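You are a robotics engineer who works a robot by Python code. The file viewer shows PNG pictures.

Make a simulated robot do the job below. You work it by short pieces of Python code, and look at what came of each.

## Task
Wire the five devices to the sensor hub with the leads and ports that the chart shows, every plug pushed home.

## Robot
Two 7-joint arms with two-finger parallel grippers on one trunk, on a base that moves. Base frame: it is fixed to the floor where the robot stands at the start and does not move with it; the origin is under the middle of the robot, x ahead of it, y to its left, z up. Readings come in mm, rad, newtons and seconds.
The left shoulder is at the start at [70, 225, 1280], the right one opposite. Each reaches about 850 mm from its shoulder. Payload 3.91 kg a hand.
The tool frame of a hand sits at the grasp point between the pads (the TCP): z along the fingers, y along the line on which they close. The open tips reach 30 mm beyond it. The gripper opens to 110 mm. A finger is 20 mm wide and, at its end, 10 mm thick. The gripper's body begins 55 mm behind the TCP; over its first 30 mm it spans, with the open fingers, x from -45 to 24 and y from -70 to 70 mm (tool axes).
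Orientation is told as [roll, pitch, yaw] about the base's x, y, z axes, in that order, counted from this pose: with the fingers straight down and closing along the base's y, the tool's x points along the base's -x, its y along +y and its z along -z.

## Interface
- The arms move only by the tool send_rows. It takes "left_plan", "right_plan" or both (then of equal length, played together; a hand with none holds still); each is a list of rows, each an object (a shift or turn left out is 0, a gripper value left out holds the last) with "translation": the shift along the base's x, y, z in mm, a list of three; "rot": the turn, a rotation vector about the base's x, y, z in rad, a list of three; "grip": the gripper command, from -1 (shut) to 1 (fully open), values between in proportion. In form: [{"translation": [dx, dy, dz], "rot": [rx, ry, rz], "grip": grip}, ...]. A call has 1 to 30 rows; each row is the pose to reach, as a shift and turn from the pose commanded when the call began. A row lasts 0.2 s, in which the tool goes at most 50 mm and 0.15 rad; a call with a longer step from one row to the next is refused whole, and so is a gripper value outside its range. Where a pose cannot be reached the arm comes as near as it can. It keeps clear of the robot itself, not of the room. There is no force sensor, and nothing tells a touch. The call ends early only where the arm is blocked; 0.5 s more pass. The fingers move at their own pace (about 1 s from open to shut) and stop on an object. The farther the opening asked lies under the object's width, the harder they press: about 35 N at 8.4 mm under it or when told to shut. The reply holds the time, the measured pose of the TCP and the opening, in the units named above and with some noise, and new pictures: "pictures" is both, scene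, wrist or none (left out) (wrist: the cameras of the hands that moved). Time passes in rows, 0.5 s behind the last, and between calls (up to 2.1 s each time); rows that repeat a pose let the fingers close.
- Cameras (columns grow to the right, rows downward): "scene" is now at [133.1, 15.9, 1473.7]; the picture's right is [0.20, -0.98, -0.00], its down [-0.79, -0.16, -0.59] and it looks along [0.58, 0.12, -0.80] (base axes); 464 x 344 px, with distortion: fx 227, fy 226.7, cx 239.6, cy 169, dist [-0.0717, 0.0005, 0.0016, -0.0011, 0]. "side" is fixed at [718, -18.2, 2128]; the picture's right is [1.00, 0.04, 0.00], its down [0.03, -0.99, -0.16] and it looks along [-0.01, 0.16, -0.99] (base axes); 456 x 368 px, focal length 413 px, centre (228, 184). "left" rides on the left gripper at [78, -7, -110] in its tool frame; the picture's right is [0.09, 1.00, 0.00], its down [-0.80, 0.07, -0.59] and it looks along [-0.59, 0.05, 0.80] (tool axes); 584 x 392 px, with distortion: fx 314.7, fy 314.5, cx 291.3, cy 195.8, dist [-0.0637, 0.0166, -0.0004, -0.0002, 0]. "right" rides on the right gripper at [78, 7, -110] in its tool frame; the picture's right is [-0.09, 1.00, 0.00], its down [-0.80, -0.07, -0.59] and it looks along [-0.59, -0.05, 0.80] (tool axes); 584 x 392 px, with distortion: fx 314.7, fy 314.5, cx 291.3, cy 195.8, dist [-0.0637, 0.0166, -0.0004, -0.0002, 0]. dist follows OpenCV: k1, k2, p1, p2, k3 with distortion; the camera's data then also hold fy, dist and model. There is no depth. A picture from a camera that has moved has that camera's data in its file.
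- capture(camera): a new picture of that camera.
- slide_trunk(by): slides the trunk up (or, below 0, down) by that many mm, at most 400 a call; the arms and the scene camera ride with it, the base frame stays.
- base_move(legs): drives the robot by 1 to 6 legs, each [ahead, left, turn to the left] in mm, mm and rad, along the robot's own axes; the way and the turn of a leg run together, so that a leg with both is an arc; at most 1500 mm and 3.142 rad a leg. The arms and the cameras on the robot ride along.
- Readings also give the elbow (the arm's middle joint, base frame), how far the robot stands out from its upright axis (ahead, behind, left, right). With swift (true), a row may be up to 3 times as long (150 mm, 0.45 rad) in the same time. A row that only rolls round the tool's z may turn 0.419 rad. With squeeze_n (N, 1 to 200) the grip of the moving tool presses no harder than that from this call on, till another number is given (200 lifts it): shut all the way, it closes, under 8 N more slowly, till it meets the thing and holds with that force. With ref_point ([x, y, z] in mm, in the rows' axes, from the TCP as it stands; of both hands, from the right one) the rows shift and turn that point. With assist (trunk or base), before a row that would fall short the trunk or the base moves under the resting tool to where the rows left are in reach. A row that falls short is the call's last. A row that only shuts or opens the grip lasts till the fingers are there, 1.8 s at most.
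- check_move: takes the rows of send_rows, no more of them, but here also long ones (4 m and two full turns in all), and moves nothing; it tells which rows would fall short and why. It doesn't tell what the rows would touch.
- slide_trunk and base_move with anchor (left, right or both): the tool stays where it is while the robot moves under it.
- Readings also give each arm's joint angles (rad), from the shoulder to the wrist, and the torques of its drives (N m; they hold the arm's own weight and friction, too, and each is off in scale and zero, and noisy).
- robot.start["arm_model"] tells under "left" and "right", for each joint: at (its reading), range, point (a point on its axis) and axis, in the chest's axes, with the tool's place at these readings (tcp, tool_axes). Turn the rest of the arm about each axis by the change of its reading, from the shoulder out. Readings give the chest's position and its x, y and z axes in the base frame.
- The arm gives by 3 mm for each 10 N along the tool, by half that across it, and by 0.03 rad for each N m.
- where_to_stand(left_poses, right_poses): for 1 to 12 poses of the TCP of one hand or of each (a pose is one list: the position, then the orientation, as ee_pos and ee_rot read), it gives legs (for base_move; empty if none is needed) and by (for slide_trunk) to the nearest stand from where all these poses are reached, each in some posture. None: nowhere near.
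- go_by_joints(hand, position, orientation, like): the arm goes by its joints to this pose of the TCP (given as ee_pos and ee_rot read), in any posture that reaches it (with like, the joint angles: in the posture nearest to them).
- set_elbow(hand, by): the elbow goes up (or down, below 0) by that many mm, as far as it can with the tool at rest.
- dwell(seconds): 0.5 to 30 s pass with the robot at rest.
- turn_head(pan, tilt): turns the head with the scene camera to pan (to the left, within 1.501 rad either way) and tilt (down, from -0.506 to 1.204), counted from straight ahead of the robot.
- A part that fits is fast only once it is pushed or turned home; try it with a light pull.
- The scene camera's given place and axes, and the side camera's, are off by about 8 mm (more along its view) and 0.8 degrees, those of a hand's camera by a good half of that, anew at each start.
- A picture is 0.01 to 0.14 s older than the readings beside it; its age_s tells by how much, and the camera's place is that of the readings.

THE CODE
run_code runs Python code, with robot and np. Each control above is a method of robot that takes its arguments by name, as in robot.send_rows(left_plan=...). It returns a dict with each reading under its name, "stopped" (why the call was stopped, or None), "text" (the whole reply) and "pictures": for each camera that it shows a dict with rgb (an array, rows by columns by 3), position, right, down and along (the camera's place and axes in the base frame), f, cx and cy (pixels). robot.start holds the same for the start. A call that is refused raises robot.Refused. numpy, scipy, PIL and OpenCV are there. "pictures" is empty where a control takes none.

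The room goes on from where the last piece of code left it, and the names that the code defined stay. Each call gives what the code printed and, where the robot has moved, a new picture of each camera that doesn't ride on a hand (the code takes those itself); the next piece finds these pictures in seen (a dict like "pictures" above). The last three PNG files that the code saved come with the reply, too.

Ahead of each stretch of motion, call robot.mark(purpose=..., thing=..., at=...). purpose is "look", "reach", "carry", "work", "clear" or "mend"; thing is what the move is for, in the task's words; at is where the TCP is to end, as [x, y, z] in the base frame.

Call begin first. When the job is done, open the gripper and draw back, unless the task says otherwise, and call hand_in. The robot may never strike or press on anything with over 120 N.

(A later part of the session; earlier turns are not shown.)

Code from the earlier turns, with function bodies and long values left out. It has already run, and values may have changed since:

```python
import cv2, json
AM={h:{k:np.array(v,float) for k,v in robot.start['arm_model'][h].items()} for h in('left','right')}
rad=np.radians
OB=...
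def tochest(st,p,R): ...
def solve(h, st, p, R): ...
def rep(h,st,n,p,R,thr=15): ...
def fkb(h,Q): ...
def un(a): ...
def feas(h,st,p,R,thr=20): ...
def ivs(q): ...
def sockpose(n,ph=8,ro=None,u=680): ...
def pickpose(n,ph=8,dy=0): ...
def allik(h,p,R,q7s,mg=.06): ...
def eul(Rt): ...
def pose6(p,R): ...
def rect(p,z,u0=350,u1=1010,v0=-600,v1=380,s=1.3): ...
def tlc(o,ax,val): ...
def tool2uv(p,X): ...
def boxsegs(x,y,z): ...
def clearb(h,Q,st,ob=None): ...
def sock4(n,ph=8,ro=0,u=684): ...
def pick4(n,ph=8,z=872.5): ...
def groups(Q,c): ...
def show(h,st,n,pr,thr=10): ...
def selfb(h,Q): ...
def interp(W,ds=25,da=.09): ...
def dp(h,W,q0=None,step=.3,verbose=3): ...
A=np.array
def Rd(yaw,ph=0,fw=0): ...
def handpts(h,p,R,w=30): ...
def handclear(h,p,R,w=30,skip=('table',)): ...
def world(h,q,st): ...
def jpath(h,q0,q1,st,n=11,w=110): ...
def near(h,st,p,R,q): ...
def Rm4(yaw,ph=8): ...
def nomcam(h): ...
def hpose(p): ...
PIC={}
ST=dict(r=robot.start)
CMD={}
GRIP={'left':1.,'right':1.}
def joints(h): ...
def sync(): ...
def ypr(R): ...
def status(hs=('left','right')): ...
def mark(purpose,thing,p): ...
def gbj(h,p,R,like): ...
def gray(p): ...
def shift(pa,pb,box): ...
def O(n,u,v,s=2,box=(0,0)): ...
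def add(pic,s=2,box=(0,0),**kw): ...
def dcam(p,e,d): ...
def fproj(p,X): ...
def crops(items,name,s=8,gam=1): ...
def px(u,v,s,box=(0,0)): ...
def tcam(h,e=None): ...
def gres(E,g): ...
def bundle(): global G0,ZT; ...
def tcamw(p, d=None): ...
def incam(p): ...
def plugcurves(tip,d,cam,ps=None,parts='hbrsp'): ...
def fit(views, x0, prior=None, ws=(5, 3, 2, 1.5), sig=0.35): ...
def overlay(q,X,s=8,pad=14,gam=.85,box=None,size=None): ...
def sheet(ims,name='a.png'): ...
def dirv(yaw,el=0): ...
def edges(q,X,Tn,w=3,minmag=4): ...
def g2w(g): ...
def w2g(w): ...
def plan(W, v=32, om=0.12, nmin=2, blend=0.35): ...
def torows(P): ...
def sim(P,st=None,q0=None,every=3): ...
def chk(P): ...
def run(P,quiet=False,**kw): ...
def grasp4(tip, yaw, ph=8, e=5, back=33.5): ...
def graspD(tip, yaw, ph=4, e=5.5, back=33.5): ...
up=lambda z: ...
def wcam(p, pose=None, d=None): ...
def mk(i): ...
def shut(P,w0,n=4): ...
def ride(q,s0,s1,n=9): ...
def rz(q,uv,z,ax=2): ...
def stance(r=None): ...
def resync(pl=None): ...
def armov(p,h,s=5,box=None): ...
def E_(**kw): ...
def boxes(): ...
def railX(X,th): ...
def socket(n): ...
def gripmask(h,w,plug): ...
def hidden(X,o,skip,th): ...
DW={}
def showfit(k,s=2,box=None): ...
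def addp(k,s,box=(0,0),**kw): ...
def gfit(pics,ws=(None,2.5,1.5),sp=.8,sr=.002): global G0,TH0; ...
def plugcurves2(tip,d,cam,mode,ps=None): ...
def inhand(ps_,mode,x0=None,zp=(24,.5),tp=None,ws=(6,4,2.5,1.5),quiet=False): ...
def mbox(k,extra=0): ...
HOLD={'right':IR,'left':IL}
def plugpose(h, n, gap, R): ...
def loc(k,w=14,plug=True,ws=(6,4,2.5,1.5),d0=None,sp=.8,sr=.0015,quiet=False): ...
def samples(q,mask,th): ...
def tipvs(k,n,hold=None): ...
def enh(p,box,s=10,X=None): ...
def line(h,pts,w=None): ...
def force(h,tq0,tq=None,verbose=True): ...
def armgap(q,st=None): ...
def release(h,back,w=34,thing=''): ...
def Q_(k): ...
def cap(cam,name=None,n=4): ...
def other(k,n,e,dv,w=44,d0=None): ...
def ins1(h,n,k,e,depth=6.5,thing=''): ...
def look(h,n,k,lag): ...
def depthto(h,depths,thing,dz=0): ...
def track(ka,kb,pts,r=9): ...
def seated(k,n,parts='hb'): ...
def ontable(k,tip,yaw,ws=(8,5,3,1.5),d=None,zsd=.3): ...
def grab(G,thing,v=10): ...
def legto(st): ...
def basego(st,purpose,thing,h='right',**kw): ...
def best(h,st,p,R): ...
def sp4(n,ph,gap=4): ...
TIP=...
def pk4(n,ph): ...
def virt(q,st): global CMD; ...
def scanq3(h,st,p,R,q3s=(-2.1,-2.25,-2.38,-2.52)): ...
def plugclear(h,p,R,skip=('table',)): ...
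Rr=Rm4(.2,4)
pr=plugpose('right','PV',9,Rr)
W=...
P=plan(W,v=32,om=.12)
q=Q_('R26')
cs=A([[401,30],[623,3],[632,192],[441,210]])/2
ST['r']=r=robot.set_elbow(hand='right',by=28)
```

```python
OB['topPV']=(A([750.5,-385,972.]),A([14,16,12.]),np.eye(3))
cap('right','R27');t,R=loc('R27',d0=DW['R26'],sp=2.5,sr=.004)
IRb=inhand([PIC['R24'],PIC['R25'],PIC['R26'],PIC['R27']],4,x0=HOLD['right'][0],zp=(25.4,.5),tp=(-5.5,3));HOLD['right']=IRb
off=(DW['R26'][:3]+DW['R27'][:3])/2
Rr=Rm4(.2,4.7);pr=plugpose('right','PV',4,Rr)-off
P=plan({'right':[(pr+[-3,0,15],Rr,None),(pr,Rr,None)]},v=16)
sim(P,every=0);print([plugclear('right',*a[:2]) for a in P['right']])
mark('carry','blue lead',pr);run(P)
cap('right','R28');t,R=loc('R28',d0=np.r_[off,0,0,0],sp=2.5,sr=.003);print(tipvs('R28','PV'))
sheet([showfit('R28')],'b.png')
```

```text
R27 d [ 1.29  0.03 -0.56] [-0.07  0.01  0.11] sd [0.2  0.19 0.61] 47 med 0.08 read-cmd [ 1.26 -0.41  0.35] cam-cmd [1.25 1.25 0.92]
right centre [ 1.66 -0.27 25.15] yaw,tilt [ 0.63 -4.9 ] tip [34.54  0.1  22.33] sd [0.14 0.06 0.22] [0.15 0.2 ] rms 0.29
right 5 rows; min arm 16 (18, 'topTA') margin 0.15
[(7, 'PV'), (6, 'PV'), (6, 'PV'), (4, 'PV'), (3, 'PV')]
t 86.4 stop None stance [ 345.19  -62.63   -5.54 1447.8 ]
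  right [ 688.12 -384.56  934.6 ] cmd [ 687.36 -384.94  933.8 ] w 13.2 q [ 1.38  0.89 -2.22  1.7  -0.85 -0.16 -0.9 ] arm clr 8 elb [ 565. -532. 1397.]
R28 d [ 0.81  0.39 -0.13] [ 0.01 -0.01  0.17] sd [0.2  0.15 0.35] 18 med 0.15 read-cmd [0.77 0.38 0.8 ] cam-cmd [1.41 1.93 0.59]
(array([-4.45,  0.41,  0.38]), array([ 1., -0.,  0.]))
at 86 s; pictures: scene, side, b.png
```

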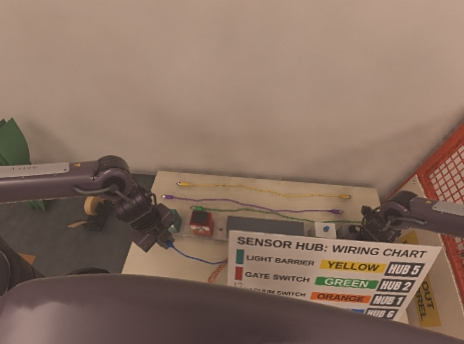

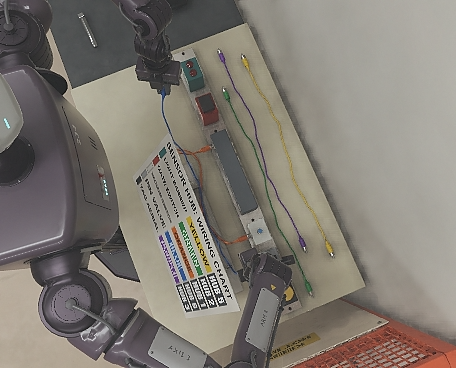

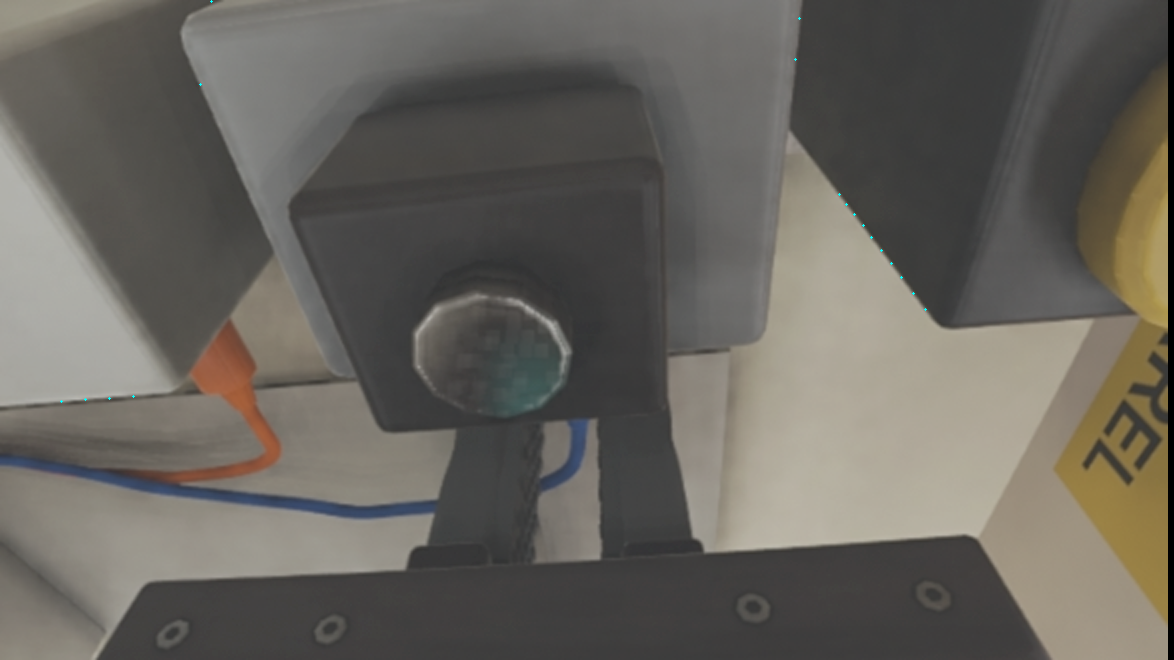

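```python
ins1('right','PV','R28',A([-4.4,.3,.25]),thing='blue lead into the pin valve')
look('right','PV','R29',(0,2.5,5));status(['right'])
sheet([showfit('R29')],'b.png')
```

```text
R29 cmd depth 6.5 tip-socket [ 2.78 -0.14 -0.11] score 0.61 F [ 6.57 -1.7  -3.09] read lag [ 3.22 -2.19 -0.15] w 13.2
t 87.5 stop None stance [ 343.55  -59.7    -5.55 1444.2 ]
  right [ 695.04 -383.06  933.7 ] cmd [ 698.26 -385.24  933.55] w 13.2 q [ 1.35  0.89 -2.15  1.66 -0.9  -0.15 -0.93] arm clr 8 elb [ 566. -532. 1388.]
at 88 s; pictures: scene, side, b.png
```

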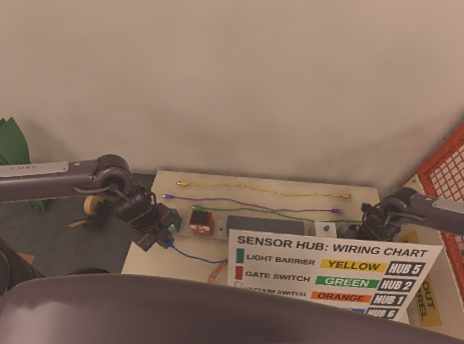

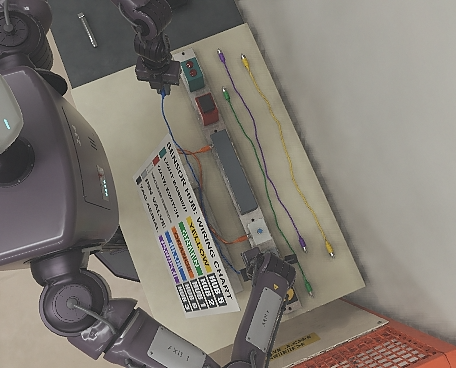

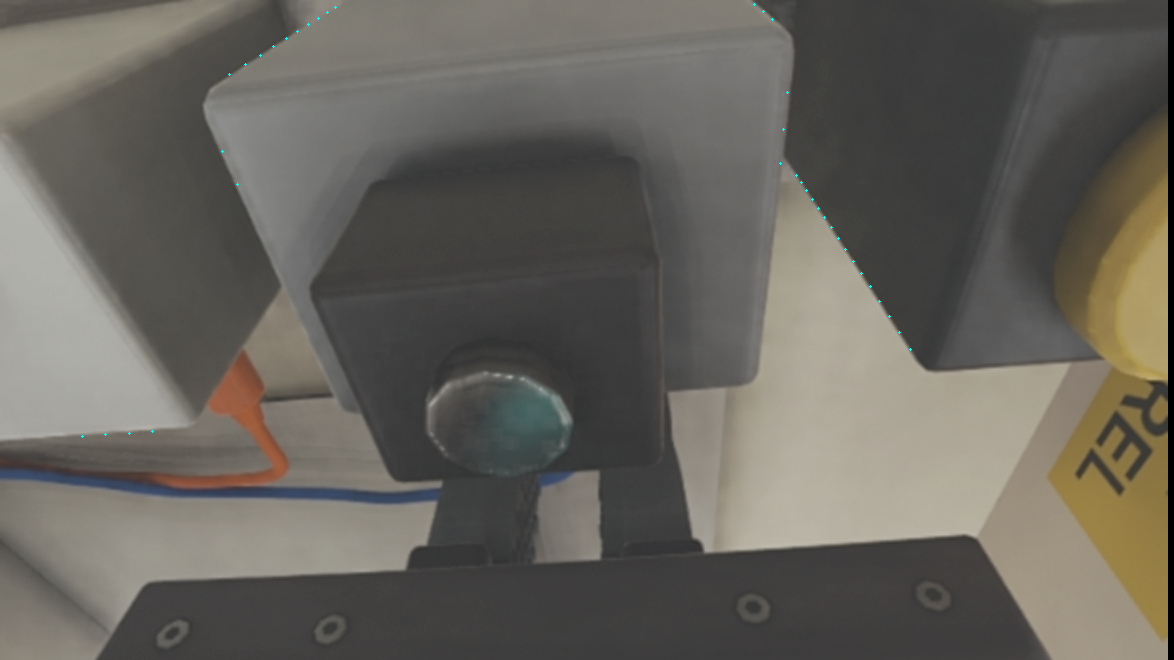

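```python
depthto('right',[9,12,15,18,21,24],'blue lead into the pin valve')
look('right','PV','R30',(11,14,17));status(['right'])
print(np.degrees(DW['R30'][3:]))
sheet([showfit('R30')],'b.png')
```

```text
R30 cmd depth 24.0 tip-socket [ 9.61 -0.35 -1.52] score 0.35 F [22.1  -0.91 -4.98] read lag [13.54 -0.83  0.25] w 13.3
t 89.0 stop None stance [ 338.11  -60.34   -5.57 1444.3 ]
  right [ 702.22 -384.41  933.3 ] cmd [ 715.76 -385.24  933.55] w 13.3 q [ 1.35  0.85 -2.14  1.6  -0.92 -0.11 -0.93] arm clr 12 elb [ 574. -527. 1386.]
[-0.03  0.07  0.19]
at 89 s; pictures: scene, side, b.png
```

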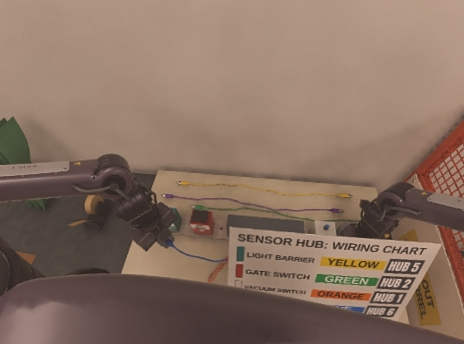

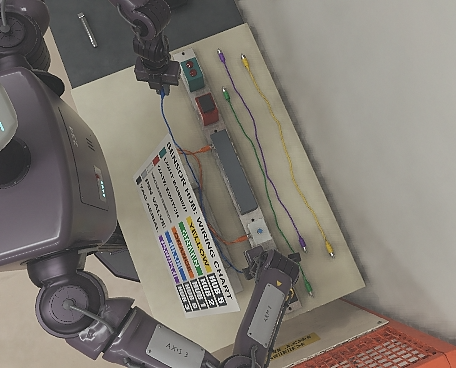

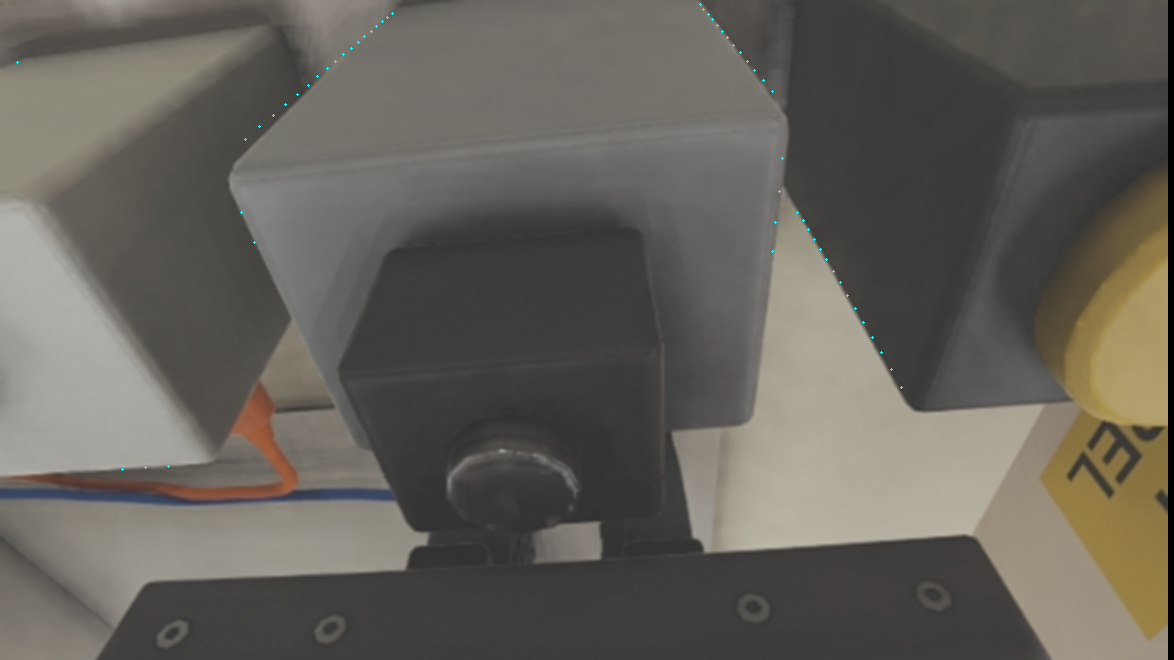

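```python
depthto('right',[19,14,9.5,6],'blue lead in the pin valve (light pull)')
look('right','PV','R31',(-4,-2,0));status(['right'])
t,R=loc('R31',d0=DW['R31'],sp=A([6,2,2.]),sr=.01,ws=(3,2,1.5));print(tipvs('R31','PV'))
sheet([showfit('R31')],'b.png')
```

```text
R31 cmd depth 6.0 tip-socket [ 9.61 -0.16 -0.99] score 0.67 F [-3.38 -0.03  5.8 ] read lag [-3.28 -0.16  2.55] w 13.3
t 90.0 stop None stance [ 346.64  -61.86   -5.49 1444.2 ]
  right [ 701.04 -385.08  931.  ] cmd [ 697.76 -385.24  933.55] w 13.3 q [ 1.35  0.89 -2.14  1.66 -0.9  -0.16 -0.92] arm clr 11 elb [ 567. -533. 1386.]
R31 d [ 4.47  0.08 -1.51] [-0.02 -0.11  0.31] sd [0.06 0.07 0.26] 56 med 0.20 read-cmd [ 3.28  0.16 -2.55] cam-cmd [ 3.82  2.49 -0.77]
(array([ 9.65, -0.13, -1.19]), array([ 1.  , -0.  ,  0.01]))
at 90 s; pictures: scene, side, b.png
```

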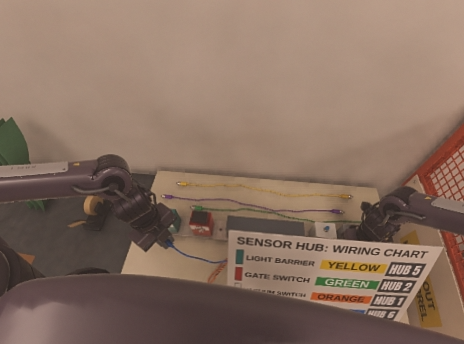

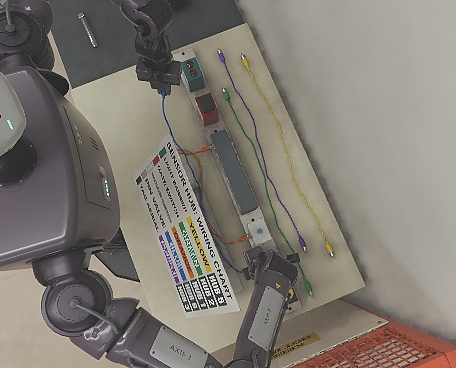

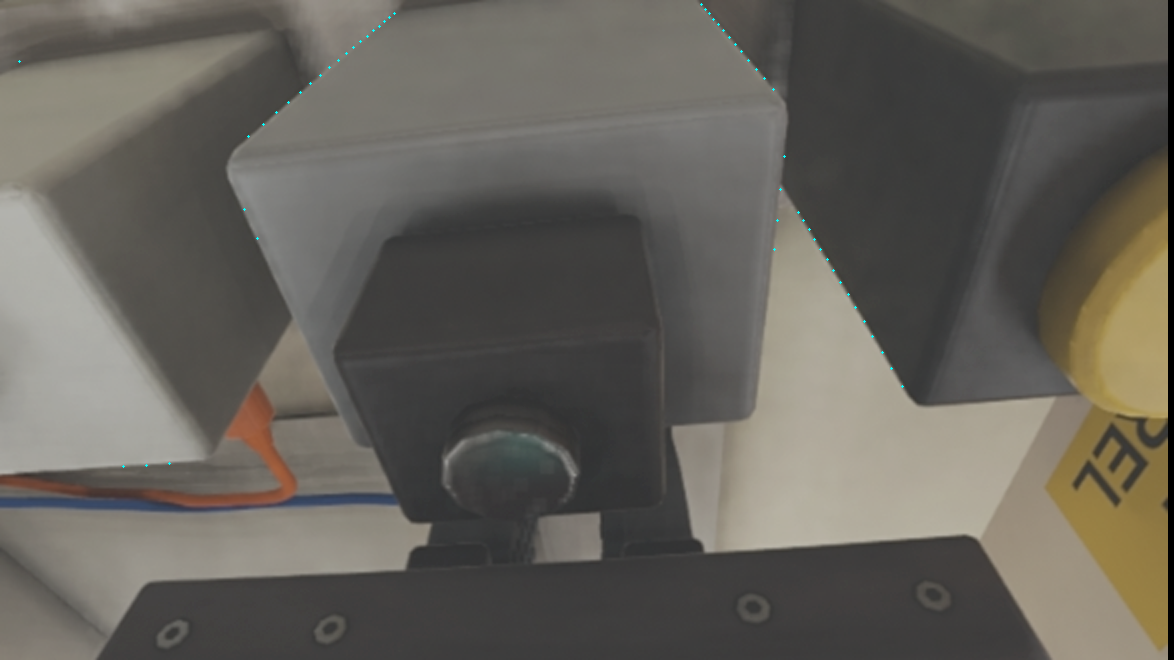

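```python
print(TIP)
p0=CMD['right'][0]+[3.3,0,0];keep=dict(CMD);CMD['right']=(p0,CMD['right'][1]);gk=GRIP['right'];GRIP['right']=w2g(34)
gR=pk4('yelR',7);print(gR[0])
for W in ({'right':[(p0+up(45),Rr,None),(A([712,-362,1012.]),Rm4(-12,5),None),(A([790,-360,1030.]),Rm4(-45,6),None),(A([880,-400,1010.]),Rm4(-80,7),None)]},):
    P=plan(W,v=32,om=.12);qe=sim(P,every=1)
CMD.update(keep);GRIP['right']=gk
ILb=inhand([PIC['L19']],4,x0=HOLD['left'][0],zp=(25.4,.5),tp=(-8,3));sheet(inhand.ims,'a.png')
Rl=Rm4(.2,9);pl=plugpose('left','H6',8,Rl)
P2=plan({'left':[(A([660,60,1015.]),Rm4(40,8),None),(A([672,-90,1003.]),Rm4(12,9),None),(pl+up(45),Rl,None),(pl,Rl,None),(pl+[17,0,0],Rl,None)]},v=32,om=.12)
ql=sim(P2,every=1);print([plugclear('left',*a[:2]) for a in P2['left']])
print(armgap({'left':ql['left'],'right':qe['right']}))
```

```text
{'yelL': (927, 255, 90), 'purL': (862, 299, 90), 'greL': (838, 174, 90), 'yelR': (934, -452, -90), 'purR': (865, -408, -90), 'greR': (840, -533, -90)}
[ 934.   -420.05  890.11]
   r 0 [ 701. -385.  940.] [ 1.36  0.89 -2.14  1.66 -0.91 -0.14 -0.93]  arm 15 self 228 (11, 'topPV')
   r 1 [ 701. -385.  960.] [ 1.4   0.93 -2.13  1.71 -0.96 -0.14 -0.91]  arm 14 self 229 (14, 'PV')
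   r 2 [ 705. -378.  990.] [ 1.45  0.95 -2.1   1.78 -1.04 -0.13 -0.8 ]  arm 10 self 227 (12, 'PV')
   r 3 [ 713. -366. 1007.] [ 1.47  0.94 -2.06  1.8  -1.09 -0.11 -0.65]  arm 12 self 226 (19, 'VS')
   r 4 [ 727. -362. 1015.] [ 1.48  0.92 -2.02  1.76 -1.11 -0.07 -0.53]  arm 15 self 229 (13, 'topPV')
   r 5 [ 743. -361. 1019.] [ 1.47  0.9  -2.    1.71 -1.12 -0.04 -0.43]  arm 20 self 234 (4, 'topPV')
   r 6 [ 759. -361. 1023.] [ 1.47  0.87 -1.97  1.66 -1.13 -0.01 -0.33]  arm 25 self 233 (8, 'topPV')
   r 7 [ 776. -361. 1026.] [ 1.46  0.84 -1.94  1.59 -1.14  0.02 -0.24]  arm 30 self 230 (11, 'topPV')
   r 8 [ 793. -364. 1027.] [ 1.45  0.82 -1.92  1.52 -1.15  0.05 -0.16]  arm 36 self 227 (14, 'topPV')
   r 9 [ 811. -370. 1025.] [ 1.44  0.79 -1.9   1.44 -1.15  0.07 -0.08]  arm 42 self 224 (19, 'topPV')
   r 10 [ 829. -377. 1021.] [ 1.42  0.75 -1.89  1.34 -1.14  0.1  -0.02]  arm 49 self 220 (32, 'topPV')
   r 11 [ 847. -385. 1017.] [ 1.4   0.72 -1.87  1.23 -1.14  0.13  0.05]  arm 57 self 216 (48, 'PV')
   r 12 [ 865. -394. 1013.] [ 1.38  0.67 -1.85  1.12 -1.13  0.16  0.11]  arm 67 self 210 (62, 'PV')
   r 13 [ 876. -398. 1011.] [ 1.37  0.64 -1.85  1.04 -1.13  0.17  0.14]  arm 68 self 207 (59, 'wall')
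   r 14 [ 880. -400. 1010.] [ 1.37  0.63 -1.84  1.02 -1.13  0.18  0.15]  arm 66 self 205 (56, 'wall')
right 15 rows; min arm 10 (4, 'topPV') margin 0.32
left centre [-0.37 -0.02 27.5 ] yaw,tilt [ -0.11 -14.29] tip [31.61 -0.08 19.35] sd [0.26 0.09 0.44] [0.24 0.4 ] rms 0.27
   l 0 [ 649.  169. 1029.] [ 1.34  1.32 -1.97  2.22 -1.03 -0.27  0.34]  arm 166 self 136 (70, 'GS')
   l 1 [ 651.  150. 1027.] [ 1.34  1.24 -1.97  2.21 -1.04 -0.28  0.36]  arm 147 self 129 (62, 'topGS')
   l 2 [ 654.  118. 1023.] [ 1.33  1.1  -1.96  2.18 -1.06 -0.29  0.38]  arm 116 self 121 (57, 'topGS')
   l 3 [ 657.   86. 1018.] [ 1.33  0.96 -1.95  2.14 -1.08 -0.29  0.39]  arm 87 self 120 (55, 'GS')
   l 4 [ 660.   54. 1015.] [ 1.32  0.83 -1.94  2.09 -1.1  -0.28  0.39]  arm 59 self 126 (60, 'GS')
   l 5 [ 663.   22. 1012.] [ 1.32  0.69 -1.93  2.03 -1.12 -0.26  0.37]  arm 37 self 134 (55, 'hub')
   l 6 [ 666.  -10. 1009.] [ 1.32  0.57 -1.92  1.95 -1.14 -0.23  0.33]  arm 25 self 142 (53, 'hub')
   l 7 [ 668.  -41. 1007.] [ 1.32  0.44 -1.91  1.87 -1.16 -0.2   0.28]  arm 28 self 151 (32, 'gusL')
   l 8 [ 671.  -73. 1004.] [ 1.31  0.32 -1.91  1.77 -1.17 -0.17  0.22]  arm 33 self 159 (23, 'gusL')
   l 9 [ 674. -105.  999.] [ 1.31  0.2  -1.91  1.66 -1.18 -0.13  0.16]  arm 39 self 156 (20, 'gusL')
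   l 10 [ 678. -136.  993.] [ 1.3   0.09 -1.91  1.54 -1.18 -0.1   0.1 ]  arm 37 self 145 (32, 'gusL')
   l 11 [ 683. -167.  986.] [ 1.29 -0.03 -1.92  1.39 -1.18 -0.06  0.03]  arm 36 self 134 (36, 'hub')
   l 12 [ 687. -197.  975.] [ 1.27 -0.15 -1.95  1.23 -1.17 -0.02 -0.06]  arm 33 self 124 (31, 'hub')
   l 13 [ 688. -205.  945.] [ 1.21 -0.21 -2.    1.1  -1.13 -0.   -0.12]  arm 32 self 114 (26, 'hub')
   l 14 [ 698. -205.  933.] [ 1.19 -0.24 -2.02  1.02 -1.11  0.02 -0.17]  arm 43 self 110 (14, 'hub')
   l 15 [ 705. -205.  933.] [ 1.19 -0.24 -2.02  0.99 -1.11  0.04 -0.18]  arm 47 self 110 (8, 'hub')
left 16 rows; min arm 25 (8, 'hub') margin 0.16
[(71, 'LB'), (70, 'LB'), (59, 'topGS'), (51, 'topGS'), (47, 'topGS'), (53, 'hub'), (45, 'hub'), (40, 'gusL'), (19, 'gusL'), (21, 'gusL'), (23, 'hub'), (15, 'hub'), (7, 'hub'), (6, 'hub'), (-5, 'hub'), (-11, 'hub')]
151.17954614108476
at 90 s; pictures: a.png
```

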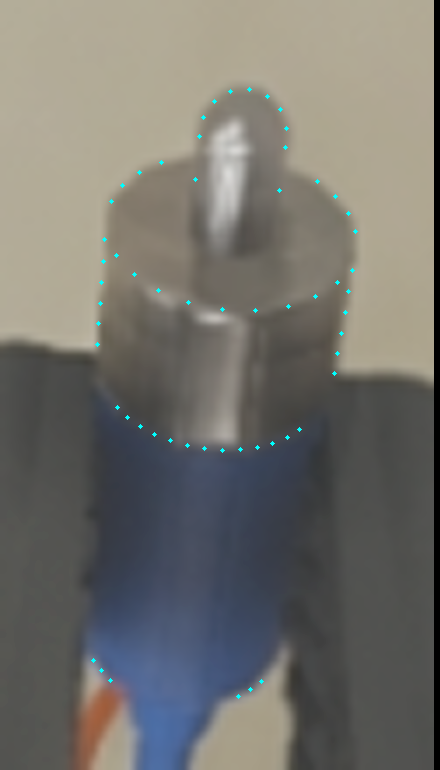

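```python
ims=[]
for k in('L15','L16','L17','L18','L19'):
    if k in PIC:
        x=inhand([PIC[k]],4,x0=HOLD['left'][0],zp=(25.5,3),tp=(-9,8))
        x=inhand([PIC[k]],4,x0=x[0],zp=(25.5,3),tp=(-9,8),ws=(2.5,1.5))
        im=cv2.resize(PIC[k]['rgb'][90:230,260:340],None,fx=4.5,fy=4.5,interpolation=cv2.INTER_CUBIC);ims.append(im)
sheet(ims,'a.png')
```

```text
left centre [-0.14 -0.1  25.55] yaw,tilt [-0.09 -9.02] tip [32.45 -0.16 20.38] sd [0.29 0.11 0.47] [0.28 0.41] rms 0.24
left centre [-0.14 -0.1  25.55] yaw,tilt [-0.09 -9.02] tip [32.45 -0.16 20.38] sd [0.29 0.11 0.47] [0.28 0.41] rms 0.24
left centre [-0.59  0.07 27.21] yaw,tilt [  0.25 -12.83] tip [31.59  0.2  19.89] sd [0.27 0.1  0.44] [0.26 0.4 ] rms 0.34
left centre [-0.6   0.07 27.24] yaw,tilt [  0.24 -12.81] tip [31.58  0.2  19.92] sd [0.27 0.1  0.43] [0.26 0.4 ] rms 0.32
left centre [-0.87 -0.26 28.39] yaw,tilt [  1.09 -13.58] tip [31.2   0.35 20.65] sd [0.34 0.1  0.54] [0.26 0.41] rms 0.36
left centre [-0.87 -0.26 28.4 ] yaw,tilt [  1.1  -13.57] tip [31.2   0.36 20.65] sd [0.34 0.1  0.54] [0.26 0.41] rms 0.37
left centre [-0.76  0.07 28.15] yaw,tilt [  0.21 -13.79] tip [31.29  0.19 20.29] sd [0.32 0.11 0.52] [0.26 0.42] rms 0.32
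left centre [-0.76  0.07 28.16] yaw,tilt [  0.21 -13.79] tip [31.29  0.19 20.29] sd [0.32 0.11 0.52] [0.26 0.42] rms 0.32
left centre [-0.4  -0.02 27.55] yaw,tilt [ -0.1  -14.27] tip [31.58 -0.08 19.42] sd [0.26 0.09 0.43] [0.24 0.41] rms 0.25
left centre [-0.4  -0.02 27.55] yaw,tilt [ -0.1  -14.27] tip [31.58 -0.08 19.41] sd [0.26 0.09 0.43] [0.24 0.41] rms 0.25
at 90 s; pictures: a.png
```

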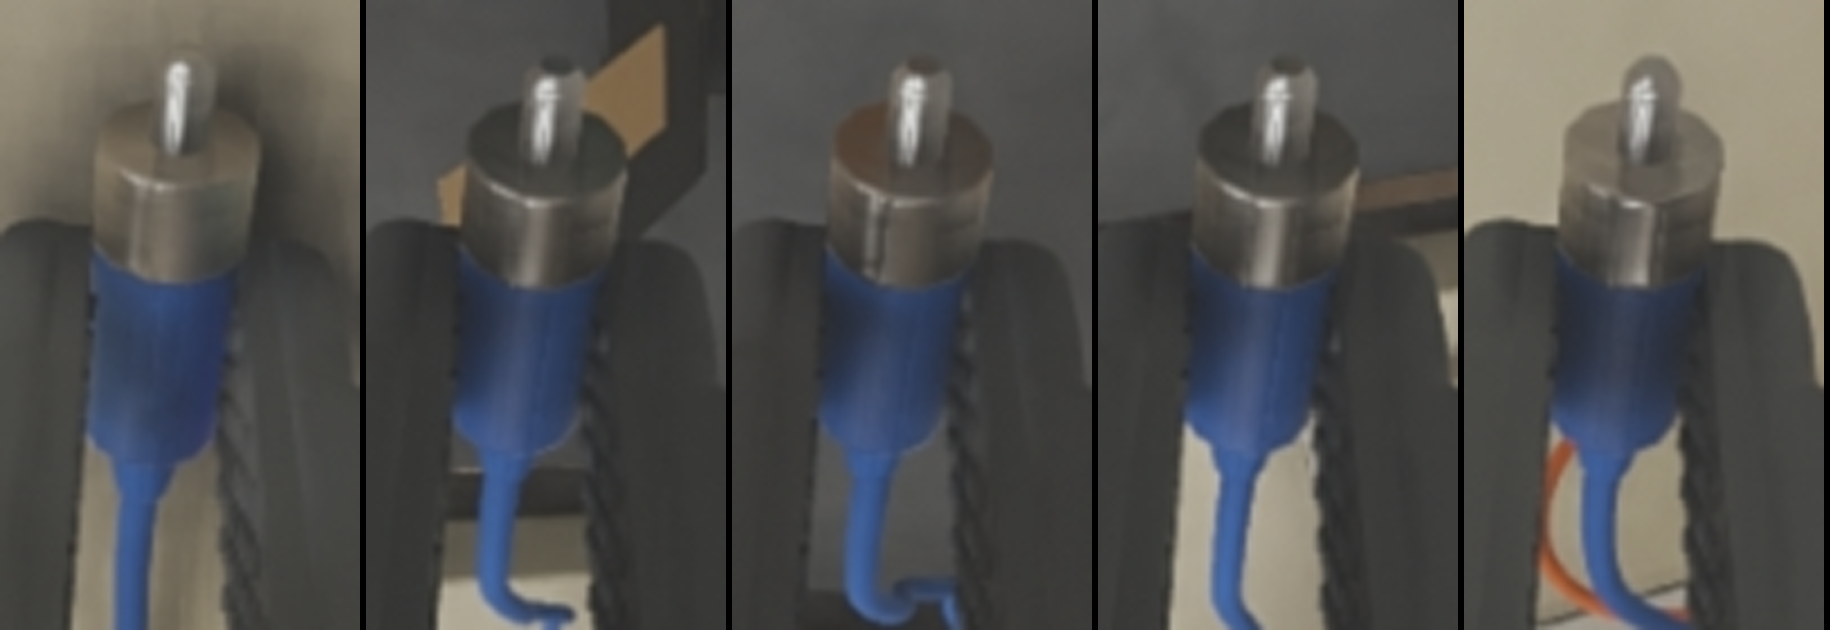

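```python
for zp in((25.5,.1),(25.5,.3),(25.5,.5)):
    x=inhand([PIC['L19']],4,x0=ILb[0],zp=zp,tp=(-13,5),ws=(2.5,1.5))
def rep(st,items):
    o=[]
    for h,n,pr_ in items:
        s,q=best(h,st,*pr_);o.append('%s:%d'%(n,s)+('' if q is None else '(q4 %.1f)'%q[3]))
    print(np.round(st,2),*o)
Y=[('left','yelL',pk4('yelL',4)),('right','yelR',pk4('yelR',7)),('left','LB',sp4('LB',6)),('right','H5',sp4('H5',7))]
Pu=[('left','purL',pk4('purL',7)),('right','purR',pk4('purR',6)),('left','H3',sp4('H3',7)),('right','TA',sp4('TA',6))]
G=[('left','greL',pk4('greL',3)),('right','greR',pk4('greR',3)),('left','GS',sp4('GS',4)),('right','H2',sp4('H2',4))]
for st in(stance(),(345,-61,-.05,1444),(345,-61,0,1444),(345,-40,0,1444),(345,-25,0,1444)):
    rep(st,Y);rep(st,Pu);rep(st,G)
```

```text
left centre [-0.36 -0.02 27.48] yaw,tilt [ -0.11 -14.31] tip [31.62 -0.09 19.32] sd [0.26 0.09 0.44] [0.24 0.4 ] rms 0.24
left centre [-0.36 -0.02 27.48] yaw,tilt [ -0.11 -14.31] tip [31.62 -0.09 19.32] sd [0.26 0.09 0.44] [0.24 0.4 ] rms 0.24
left centre [-0.36 -0.02 27.48] yaw,tilt [ -0.11 -14.3 ] tip [31.61 -0.09 19.33] sd [0.26 0.09 0.44] [0.24 0.4 ] rms 0.23
[ 346.64  -61.86   -0.1  1444.2 ] yelL:29(q4 0.8) yelR:-99 LB:81(q4 1.8) H5:36(q4 1.6)
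[ 346.64  -61.86   -0.1  1444.2 ] purL:87(q4 1.1) purR:46(q4 0.9) H3:46(q4 1.5) TA:8(q4 1.6)
[ 346.64  -61.86   -0.1  1444.2 ] greL:93(q4 1.3) greR:40(q4 0.8) GS:75(q4 1.8) H2:26(q4 1.4)
[ 345.    -61.     -0.05 1444.  ] yelL:29(q4 0.7) yelR:-99 LB:77(q4 1.8) H5:39(q4 1.6)
[ 345.    -61.     -0.05 1444.  ] purL:88(q4 1.0) purR:49(q4 0.9) H3:45(q4 1.4) TA:8(q4 1.6)
[ 345.    -61.     -0.05 1444.  ] greL:89(q4 1.2) greR:46(q4 0.8) GS:73(q4 1.8) H2:29(q4 1.4)
[ 345  -61    0 1444] yelL:29(q4 0.5) yelR:-99 LB:77(q4 1.8) H5:41(q4 1.7)
[ 345  -61    0 1444] purL:88(q4 0.9) purR:53(q4 1.0) H3:43(q4 1.4) TA:5(q4 1.6)
[ 345  -61    0 1444] greL:89(q4 1.1) greR:51(q4 0.9) GS:72(q4 1.8) H2:31(q4 1.4)
[ 345  -40    0 1444] yelL:29(q4 0.6) yelR:-99 LB:76(q4 1.8) H5:41(q4 1.7)
[ 345  -40    0 1444] purL:87(q4 1.0) purR:53(q4 0.9) H3:43(q4 1.3) TA:20(q4 1.6)
[ 345  -40    0 1444] greL:87(q4 1.1) greR:45(q4 0.8) GS:71(q4 1.8) H2:32(q4 1.5)
[ 345  -25    0 1444] yelL:29(q4 0.6) yelR:-99 LB:76(q4 1.8) H5:40(q4 1.7)
[ 345  -25    0 1444] purL:86(q4 1.0) purR:52(q4 0.9) H3:42(q4 1.3) TA:28(q4 1.5)
[ 345  -25    0 1444] greL:86(q4 1.1) greR:40(q4 0.8) GS:71(q4 1.7) H2:34(q4 1.5)
at 90 s; pictures: none, as the robot has not moved
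```

```python
for st in((346,-61,-.097,1420),(346,-61,-.097,1400),(346,-61,-.097,1380),(346,-61,0,1420),(346,-61,0,1400),(346,-61,0,1380),(346,-40,0,1400),(346,-25,0,1400),(346,-25,0,1380),(346,-25,0.05,1400)):
    rep(st,Y)
for ph in(0,3,7,10):
    show('right',(346,-61,-.097,1400),'yelR',pk4('yelR',ph),thr=0)
    show('right',(346,-61,-.097,1444),'yelR',pk4('yelR',ph),thr=0)
print(robot.start['arm_model']['right'].keys() if isinstance(robot.start['arm_model']['right'],dict) else type(robot.start['arm_model']['right']))
```

```text
[ 346.   -61.    -0.1 1420. ] yelL:29(q4 0.9) yelR:-99 LB:74(q4 1.9) H5:35(q4 1.7)
[ 346.   -61.    -0.1 1400. ] yelL:30(q4 1.0) yelR:-99 LB:70(q4 1.9) H5:34(q4 1.7)
[ 346.   -61.    -0.1 1380. ] yelL:30(q4 1.0) yelR:5(q4 0.5) LB:64(q4 2.0) H5:31(q4 1.8)
[ 346  -61    0 1420] yelL:29(q4 0.7) yelR:22(q4 0.5) LB:70(q4 1.8) H5:41(q4 1.7)
[ 346  -61    0 1400] yelL:29(q4 0.8) yelR:23(q4 0.6) LB:64(q4 1.9) H5:38(q4 1.8)
[ 346  -61    0 1380] yelL:30(q4 0.9) yelR:23(q4 0.7) LB:60(q4 1.9) H5:37(q4 1.8)
[ 346  -40    0 1400] yelL:29(q4 0.8) yelR:20(q4 0.5) LB:65(q4 1.9) H5:38(q4 1.8)
[ 346  -25    0 1400] yelL:29(q4 0.8) yelR:15(q4 0.5) LB:66(q4 1.9) H5:38(q4 1.8)
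[ 346  -25    0 1380] yelL:30(q4 0.9) yelR:18(q4 0.6) LB:59(q4 1.9) H5:36(q4 1.9)
[ 346.    -25.      0.05 1400.  ] yelL:29(q4 0.7) yelR:23(q4 0.6) LB:65(q4 1.9) H5:40(q4 1.9)
   right yelR -
   right yelR -
   right yelR -
   right yelR -
   right yelR -
   right yelR -
   right yelR -
   right yelR -
dict_keys(['at', 'range', 'point', 'axis', 'slides', 'tcp', 'tool_axes'])
at 90 s; pictures: none, as the robot has not moved
```

```python
HOLD['left']=(A([-.25,-.03,26.9,0,rad(-13.8)]),A([31.8,-.08,19.05]),A([np.cos(rad(13.8)),0,-np.sin(rad(13.8))]))
Rl=Rm4(.2,13);pl=plugpose('left','H6',9,Rl)
release('right',[3.4,0,0],34,'blue lead')
p0=CMD['right'][0]
W={'right':[(p0+up(48),Rr,None),(A([712,-356,1018.]),Rm4(-12,5),None),(A([790,-354,1036.]),Rm4(-45,6),None),(A([865,-385,1005.]),Rm4(-80,7),None)],
   'left':[(A([650,160,1028.]),Rm4(57,8),None),(A([662,60,1015.]),Rm4(40,9),None),(A([678,-90,1005.]),Rm4(10,11),None),(pl+up(45),Rl,None)]}
P=plan(W,v=32,om=.12);qe=sim(P,every=2);print([plugclear('left',*a[:2]) for a in P['left']]);print(armgap(qe));chk(P)
```

```text
r 0 [ 701. -385.  940.] [ 1.36  0.89 -2.14  1.65 -0.92 -0.14 -0.93]  arm 14 self 229 (10, 'topPV')
   r 2 [ 703. -380.  986.] [ 1.45  0.95 -2.11  1.77 -1.03 -0.13 -0.85]  arm 10 self 229 (14, 'PV')
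   r 4 [ 710. -363. 1009.] [ 1.48  0.94 -2.06  1.81 -1.09 -0.11 -0.66]  arm 12 self 225 (20, 'VS')
   r 6 [ 733. -356. 1023.] [ 1.49  0.9  -2.    1.75 -1.13 -0.06 -0.47]  arm 19 self 230 (11, 'topPV')
   r 8 [ 764. -355. 1030.] [ 1.48  0.85 -1.95  1.65 -1.15  0.   -0.29]  arm 28 self 231 (15, 'topPV')
   r 10 [ 795. -358. 1031.] [ 1.46  0.8  -1.91  1.52 -1.16  0.05 -0.12]  arm 38 self 226 (18, 'topPV')
   r 12 [ 825. -368. 1022.] [ 1.42  0.75 -1.88  1.36 -1.14  0.09  0.02]  arm 49 self 220 (28, 'topPV')
   r 14 [ 853. -380. 1010.] [ 1.37  0.69 -1.85  1.19 -1.12  0.12  0.16]  arm 63 self 212 (49, 'PV')
   r 16 [ 865. -385. 1005.] [ 1.35  0.66 -1.84  1.11 -1.12  0.14  0.21]  arm 70 self 208 (59, 'PV')
right 17 rows; min arm 10 (10, 'topPV') margin 0.31
   l 0 [ 648.  173. 1030.] [ 1.35  1.34 -1.97  2.21 -1.03 -0.27  0.34]  arm 171 self 139 (71, 'LB')
   l 2 [ 652.  144. 1026.] [ 1.34  1.21 -1.97  2.2  -1.05 -0.28  0.36]  arm 143 self 130 (60, 'topGS')
   l 4 [ 659.   82. 1018.] [ 1.33  0.95 -1.95  2.12 -1.08 -0.27  0.38]  arm 86 self 126 (53, 'GS')
   l 6 [ 666.   20. 1012.] [ 1.32  0.69 -1.92  2.   -1.12 -0.22  0.34]  arm 42 self 143 (53, 'hub')
   l 8 [ 673.  -41. 1008.] [ 1.33  0.45 -1.91  1.84 -1.16 -0.15  0.23]  arm 37 self 160 (38, 'gusL')
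   l 10 [ 679.  -96. 1002.] [ 1.32  0.23 -1.9   1.65 -1.18 -0.08  0.11]  arm 48 self 160 (29, 'gusL')
   l 12 [ 683. -143.  993.] [ 1.31  0.06 -1.91  1.46 -1.19 -0.01  0.02]  arm 47 self 143 (38, 'hub')
   l 14 [ 687. -187.  983.] [ 1.28 -0.11 -1.93  1.24 -1.19  0.06 -0.07]  arm 46 self 128 (34, 'hub')
   l 16 [ 689. -204.  979.] [ 1.27 -0.19 -1.95  1.13 -1.19  0.09 -0.12]  arm 45 self 123 (32, 'hub')
left 17 rows; min arm 33 (29, 'gusL') margin 0.21
[(72, 'LB'), (71, 'LB'), (69, 'GS'), (56, 'topGS'), (50, 'topGS'), (46, 'topGS'), (50, 'hub'), (44, 'hub'), (40, 'hub'), (24, 'gusL'), (22, 'gusL'), (26, 'hub'), (20, 'hub'), (15, 'hub'), (10, 'hub'), (8, 'hub'), (7, 'hub')]
133.76118336036276
every row is in reach
at 91 s; pictures: scene, side
```

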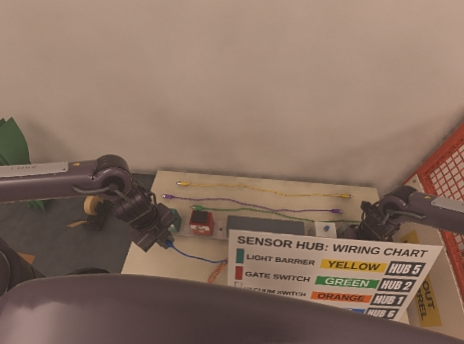

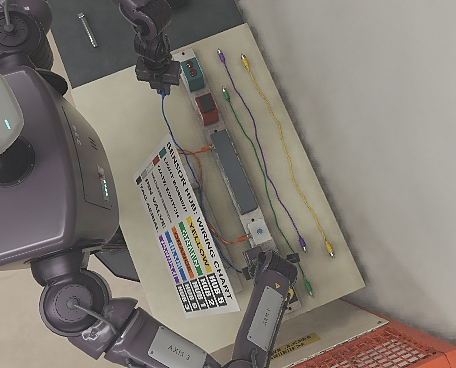

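```python
mark('carry','blue lead',pl+up(45));run(P)
cap('left','L20');cap('right','R32')
t,R=loc('L20',sp=2.5,sr=.004);print(tipvs('L20','H6'))
sheet([showfit('L20'),cv2.resize(PIC['R32']['rgb'],None,fx=1.3,fy=1.3)],'a.png')
```

```text
t 95.6 stop None stance [ 346.17  -64.61   -5.54 1447.  ]
  right [ 864.09 -382.61 1003.6 ] cmd [ 865. -385. 1005.] w 34.8 q [ 1.34  0.68 -1.8   1.15 -1.12  0.1   0.22] arm clr 64 elb [ 613. -487. 1388.]
  left [ 689.28 -203.63  978.3 ] cmd [ 688.87 -204.48  978.93] w 13.4 q [ 1.25 -0.17 -1.92  1.16 -1.2   0.04 -0.11] arm clr 45 elb [ 705.   61. 1352.]
L20 d [1.25 0.75 0.38] [ 0.   -0.11  0.28] sd [0.47 0.31 0.87] 52 med 0.15 read-cmd [ 0.41  0.85 -0.63] cam-cmd [-2.39  1.58 -1.16]
(array([-7.7 ,  0.89, 45.43]), array([1.  , 0.01, 0.02]))
at 96 s; pictures: scene, side, a.png
```

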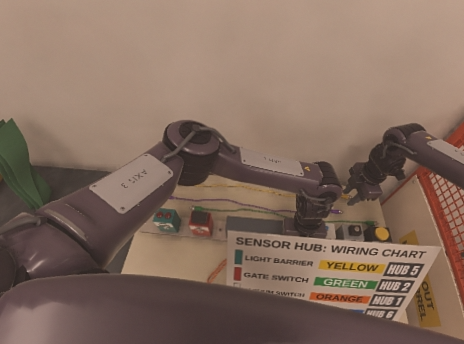

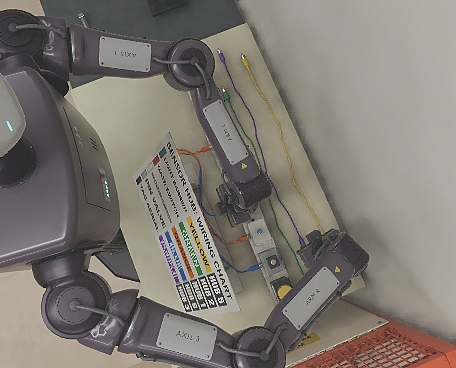

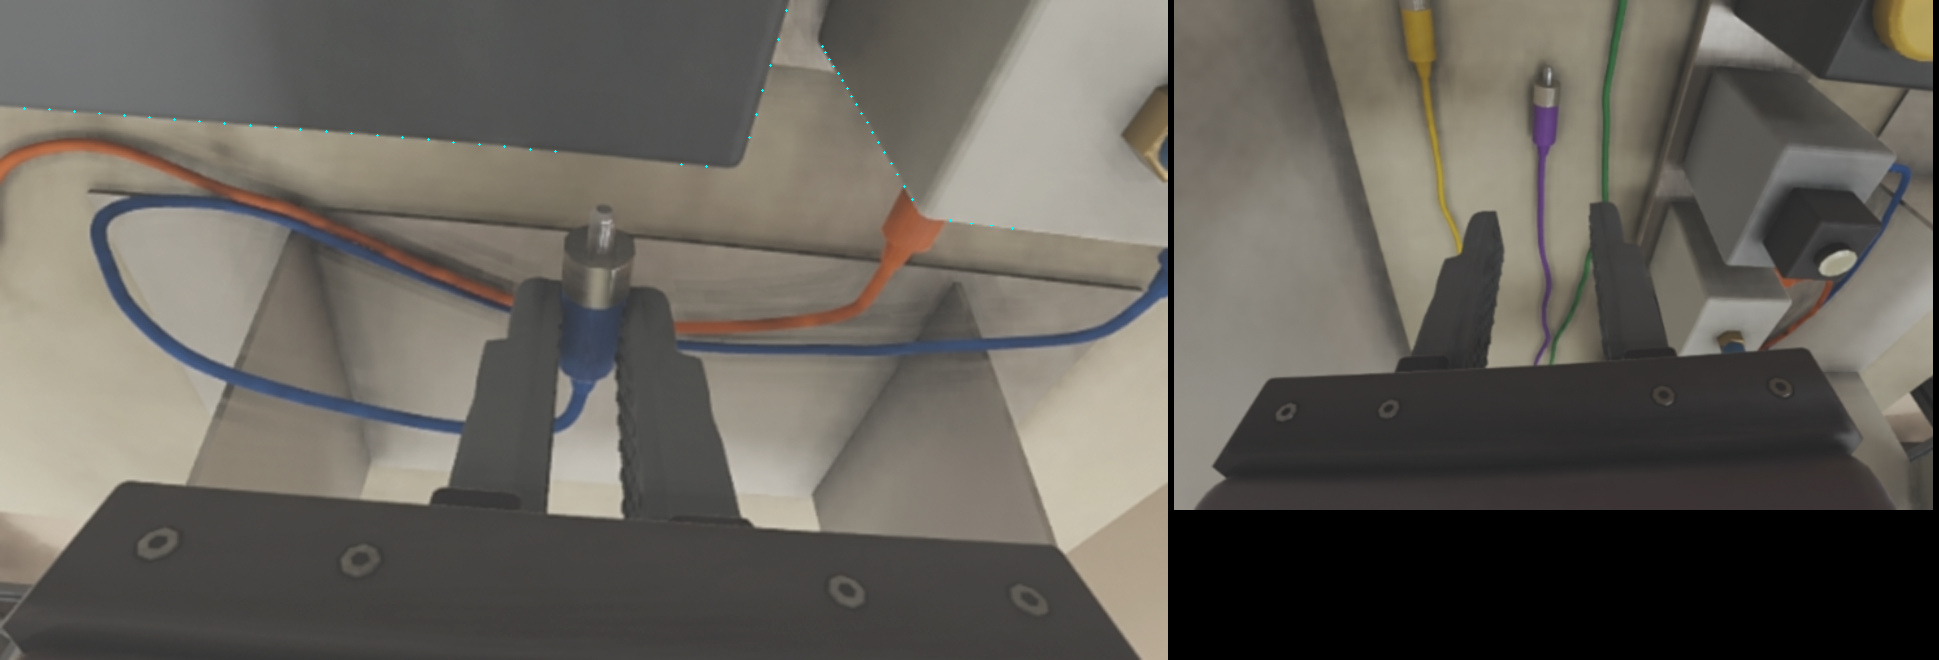

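```python
a=inhand([PIC['L20']],4,x0=HOLD['left'][0],zp=(26.5,.5),tp=(-13,5));ims=list(inhand.ims)
b=inhand([PIC['L19'],PIC['L20']],4,x0=HOLD['left'][0],zp=(26.5,.5),tp=(-13,5))
d=b[2];HOLD['left']=(b[0],b[1]-0.4*un(b[1]-A([78,-7,-110])),d);print(HOLD['left'])
off=DW['L20'][:3]*[1,1,.3]
Rl=Rm4(.0,13);pl=plugpose('left','H6',4,Rl)-off
P=plan({'left':[(pl+[-3,0,15],Rl,None),(pl,Rl,None)]},v=16)
sim(P,every=0);print([plugclear('left',*a[:2]) for a in P['left']])
mark('carry','blue lead',pl);run(P)
cap('left','L21');t,R=loc('L21',d0=np.r_[off,0,0,0],sp=2.,sr=.003);print(tipvs('L21','H6'))
sheet(ims+[showfit('L21')],'b.png')
```

```text
left centre [-0.01 -0.05 26.96] yaw,tilt [ -0.45 -14.74] tip [31.9  -0.3  18.56] sd [0.33 0.1  0.5 ] [0.29 0.39] rms 0.21
left centre [-0.24 -0.03 27.3 ] yaw,tilt [ -0.24 -14.55] tip [31.7  -0.17 19.01] sd [0.2  0.07 0.32] [0.19 0.26] rms 0.24
(array([-0.24, -0.03, 27.3 , -0.  , -0.25]), array([31.84, -0.19, 18.63]), array([ 0.97, -0.  , -0.25]))
left 5 rows; min arm 46 (19, 'hub') margin 0.16
[(7, 'hub'), (6, 'hub'), (6, 'hub'), (4, 'hub'), (3, 'hub')]
t 96.9 stop None stance [ 346.35  -64.69   -5.54 1447.  ]
  left [ 693.13 -203.6   933.7 ] cmd [ 692.48 -205.25  933.41] w 13.4 q [ 1.17 -0.23 -2.    0.99 -1.13  0.06 -0.21] arm clr 47 elb [ 691.   45. 1329.]
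L21 d [2.33 2.4  0.64] [-0.05  0.    0.11] sd [0.39 0.31 0.43] 42 med 0.16 read-cmd [0.64 1.65 0.29] cam-cmd [-1.06  2.33 -0.26]
(array([-2.92,  1.67,  0.53]), array([1.  , 0.01, 0.03]))
at 97 s; pictures: scene, side, b.png
```

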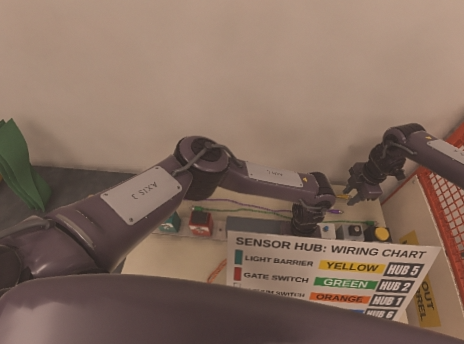

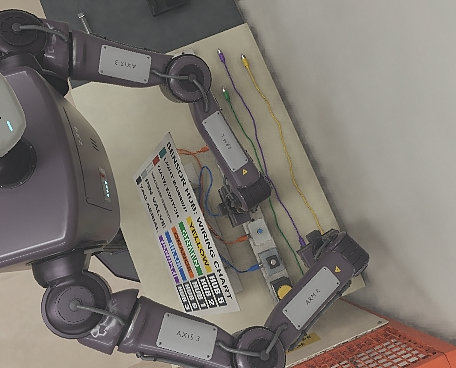

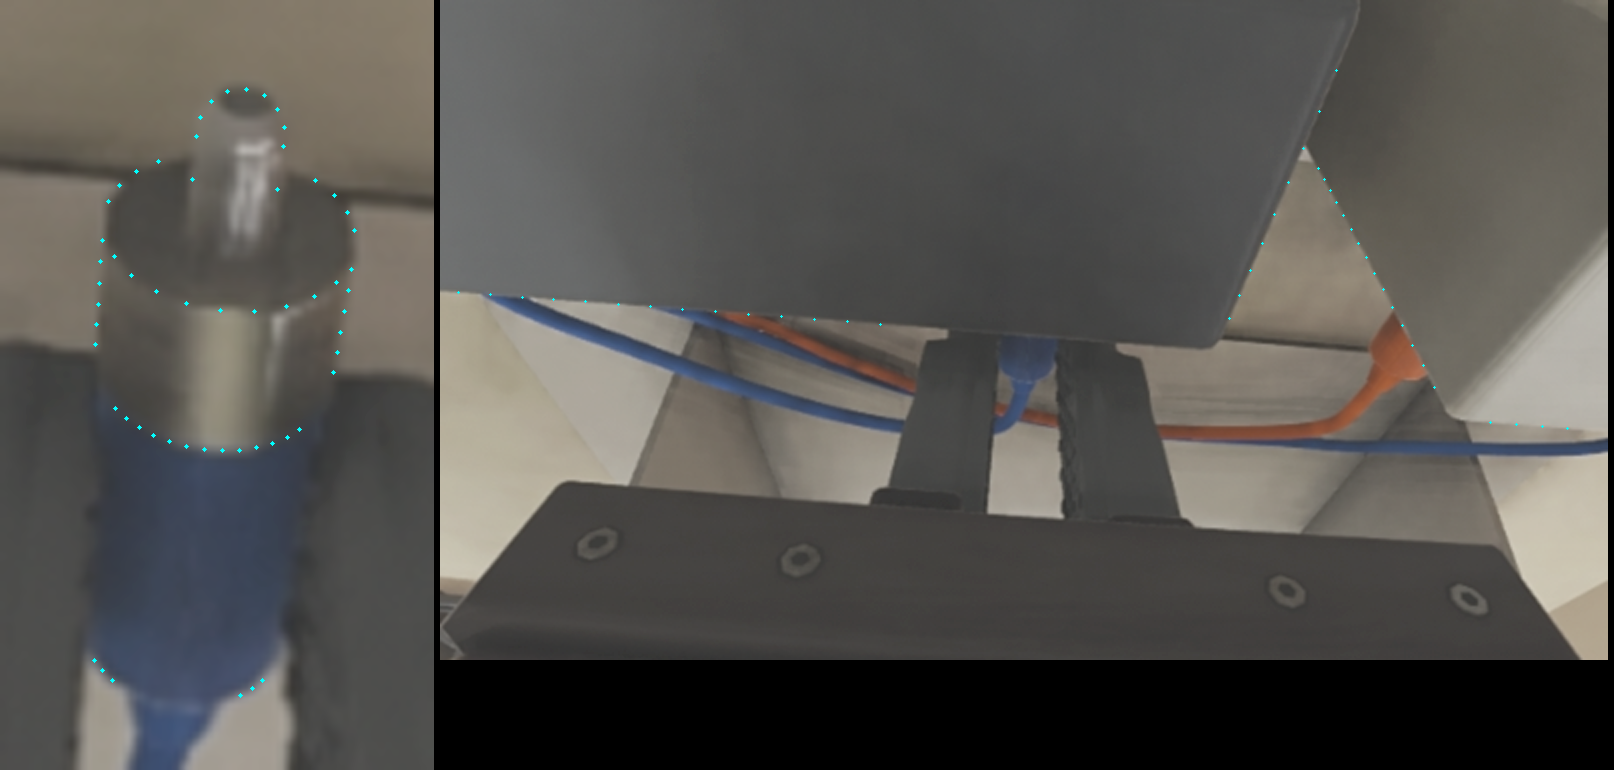

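```python
ins1('left','H6','L21',A([-3.1,1.45,.4]),thing='blue lead into hub port 6')
look('left','H6','L22',(0,2.5,5));status(['left'])
sheet([showfit('L22')],'b.png')
```

```text
L22 cmd depth 6.5 tip-socket [ 1.78 -0.98 -0.85] score 0.70 F [ 6.1  -1.16 -3.87] read lag [ 3.5  -1.09  0.41] w 13.4
t 98.2 stop None stance [ 345.18  -63.39   -5.54 1448.4 ]
  left [ 698.58 -205.6   932.6 ] cmd [ 702.08 -206.7   933.01] w 13.4 q [ 1.17 -0.25 -2.    0.93 -1.14  0.1  -0.24] arm clr 48 elb [ 687.   39. 1326.]
at 98 s; pictures: scene, side, b.png
```

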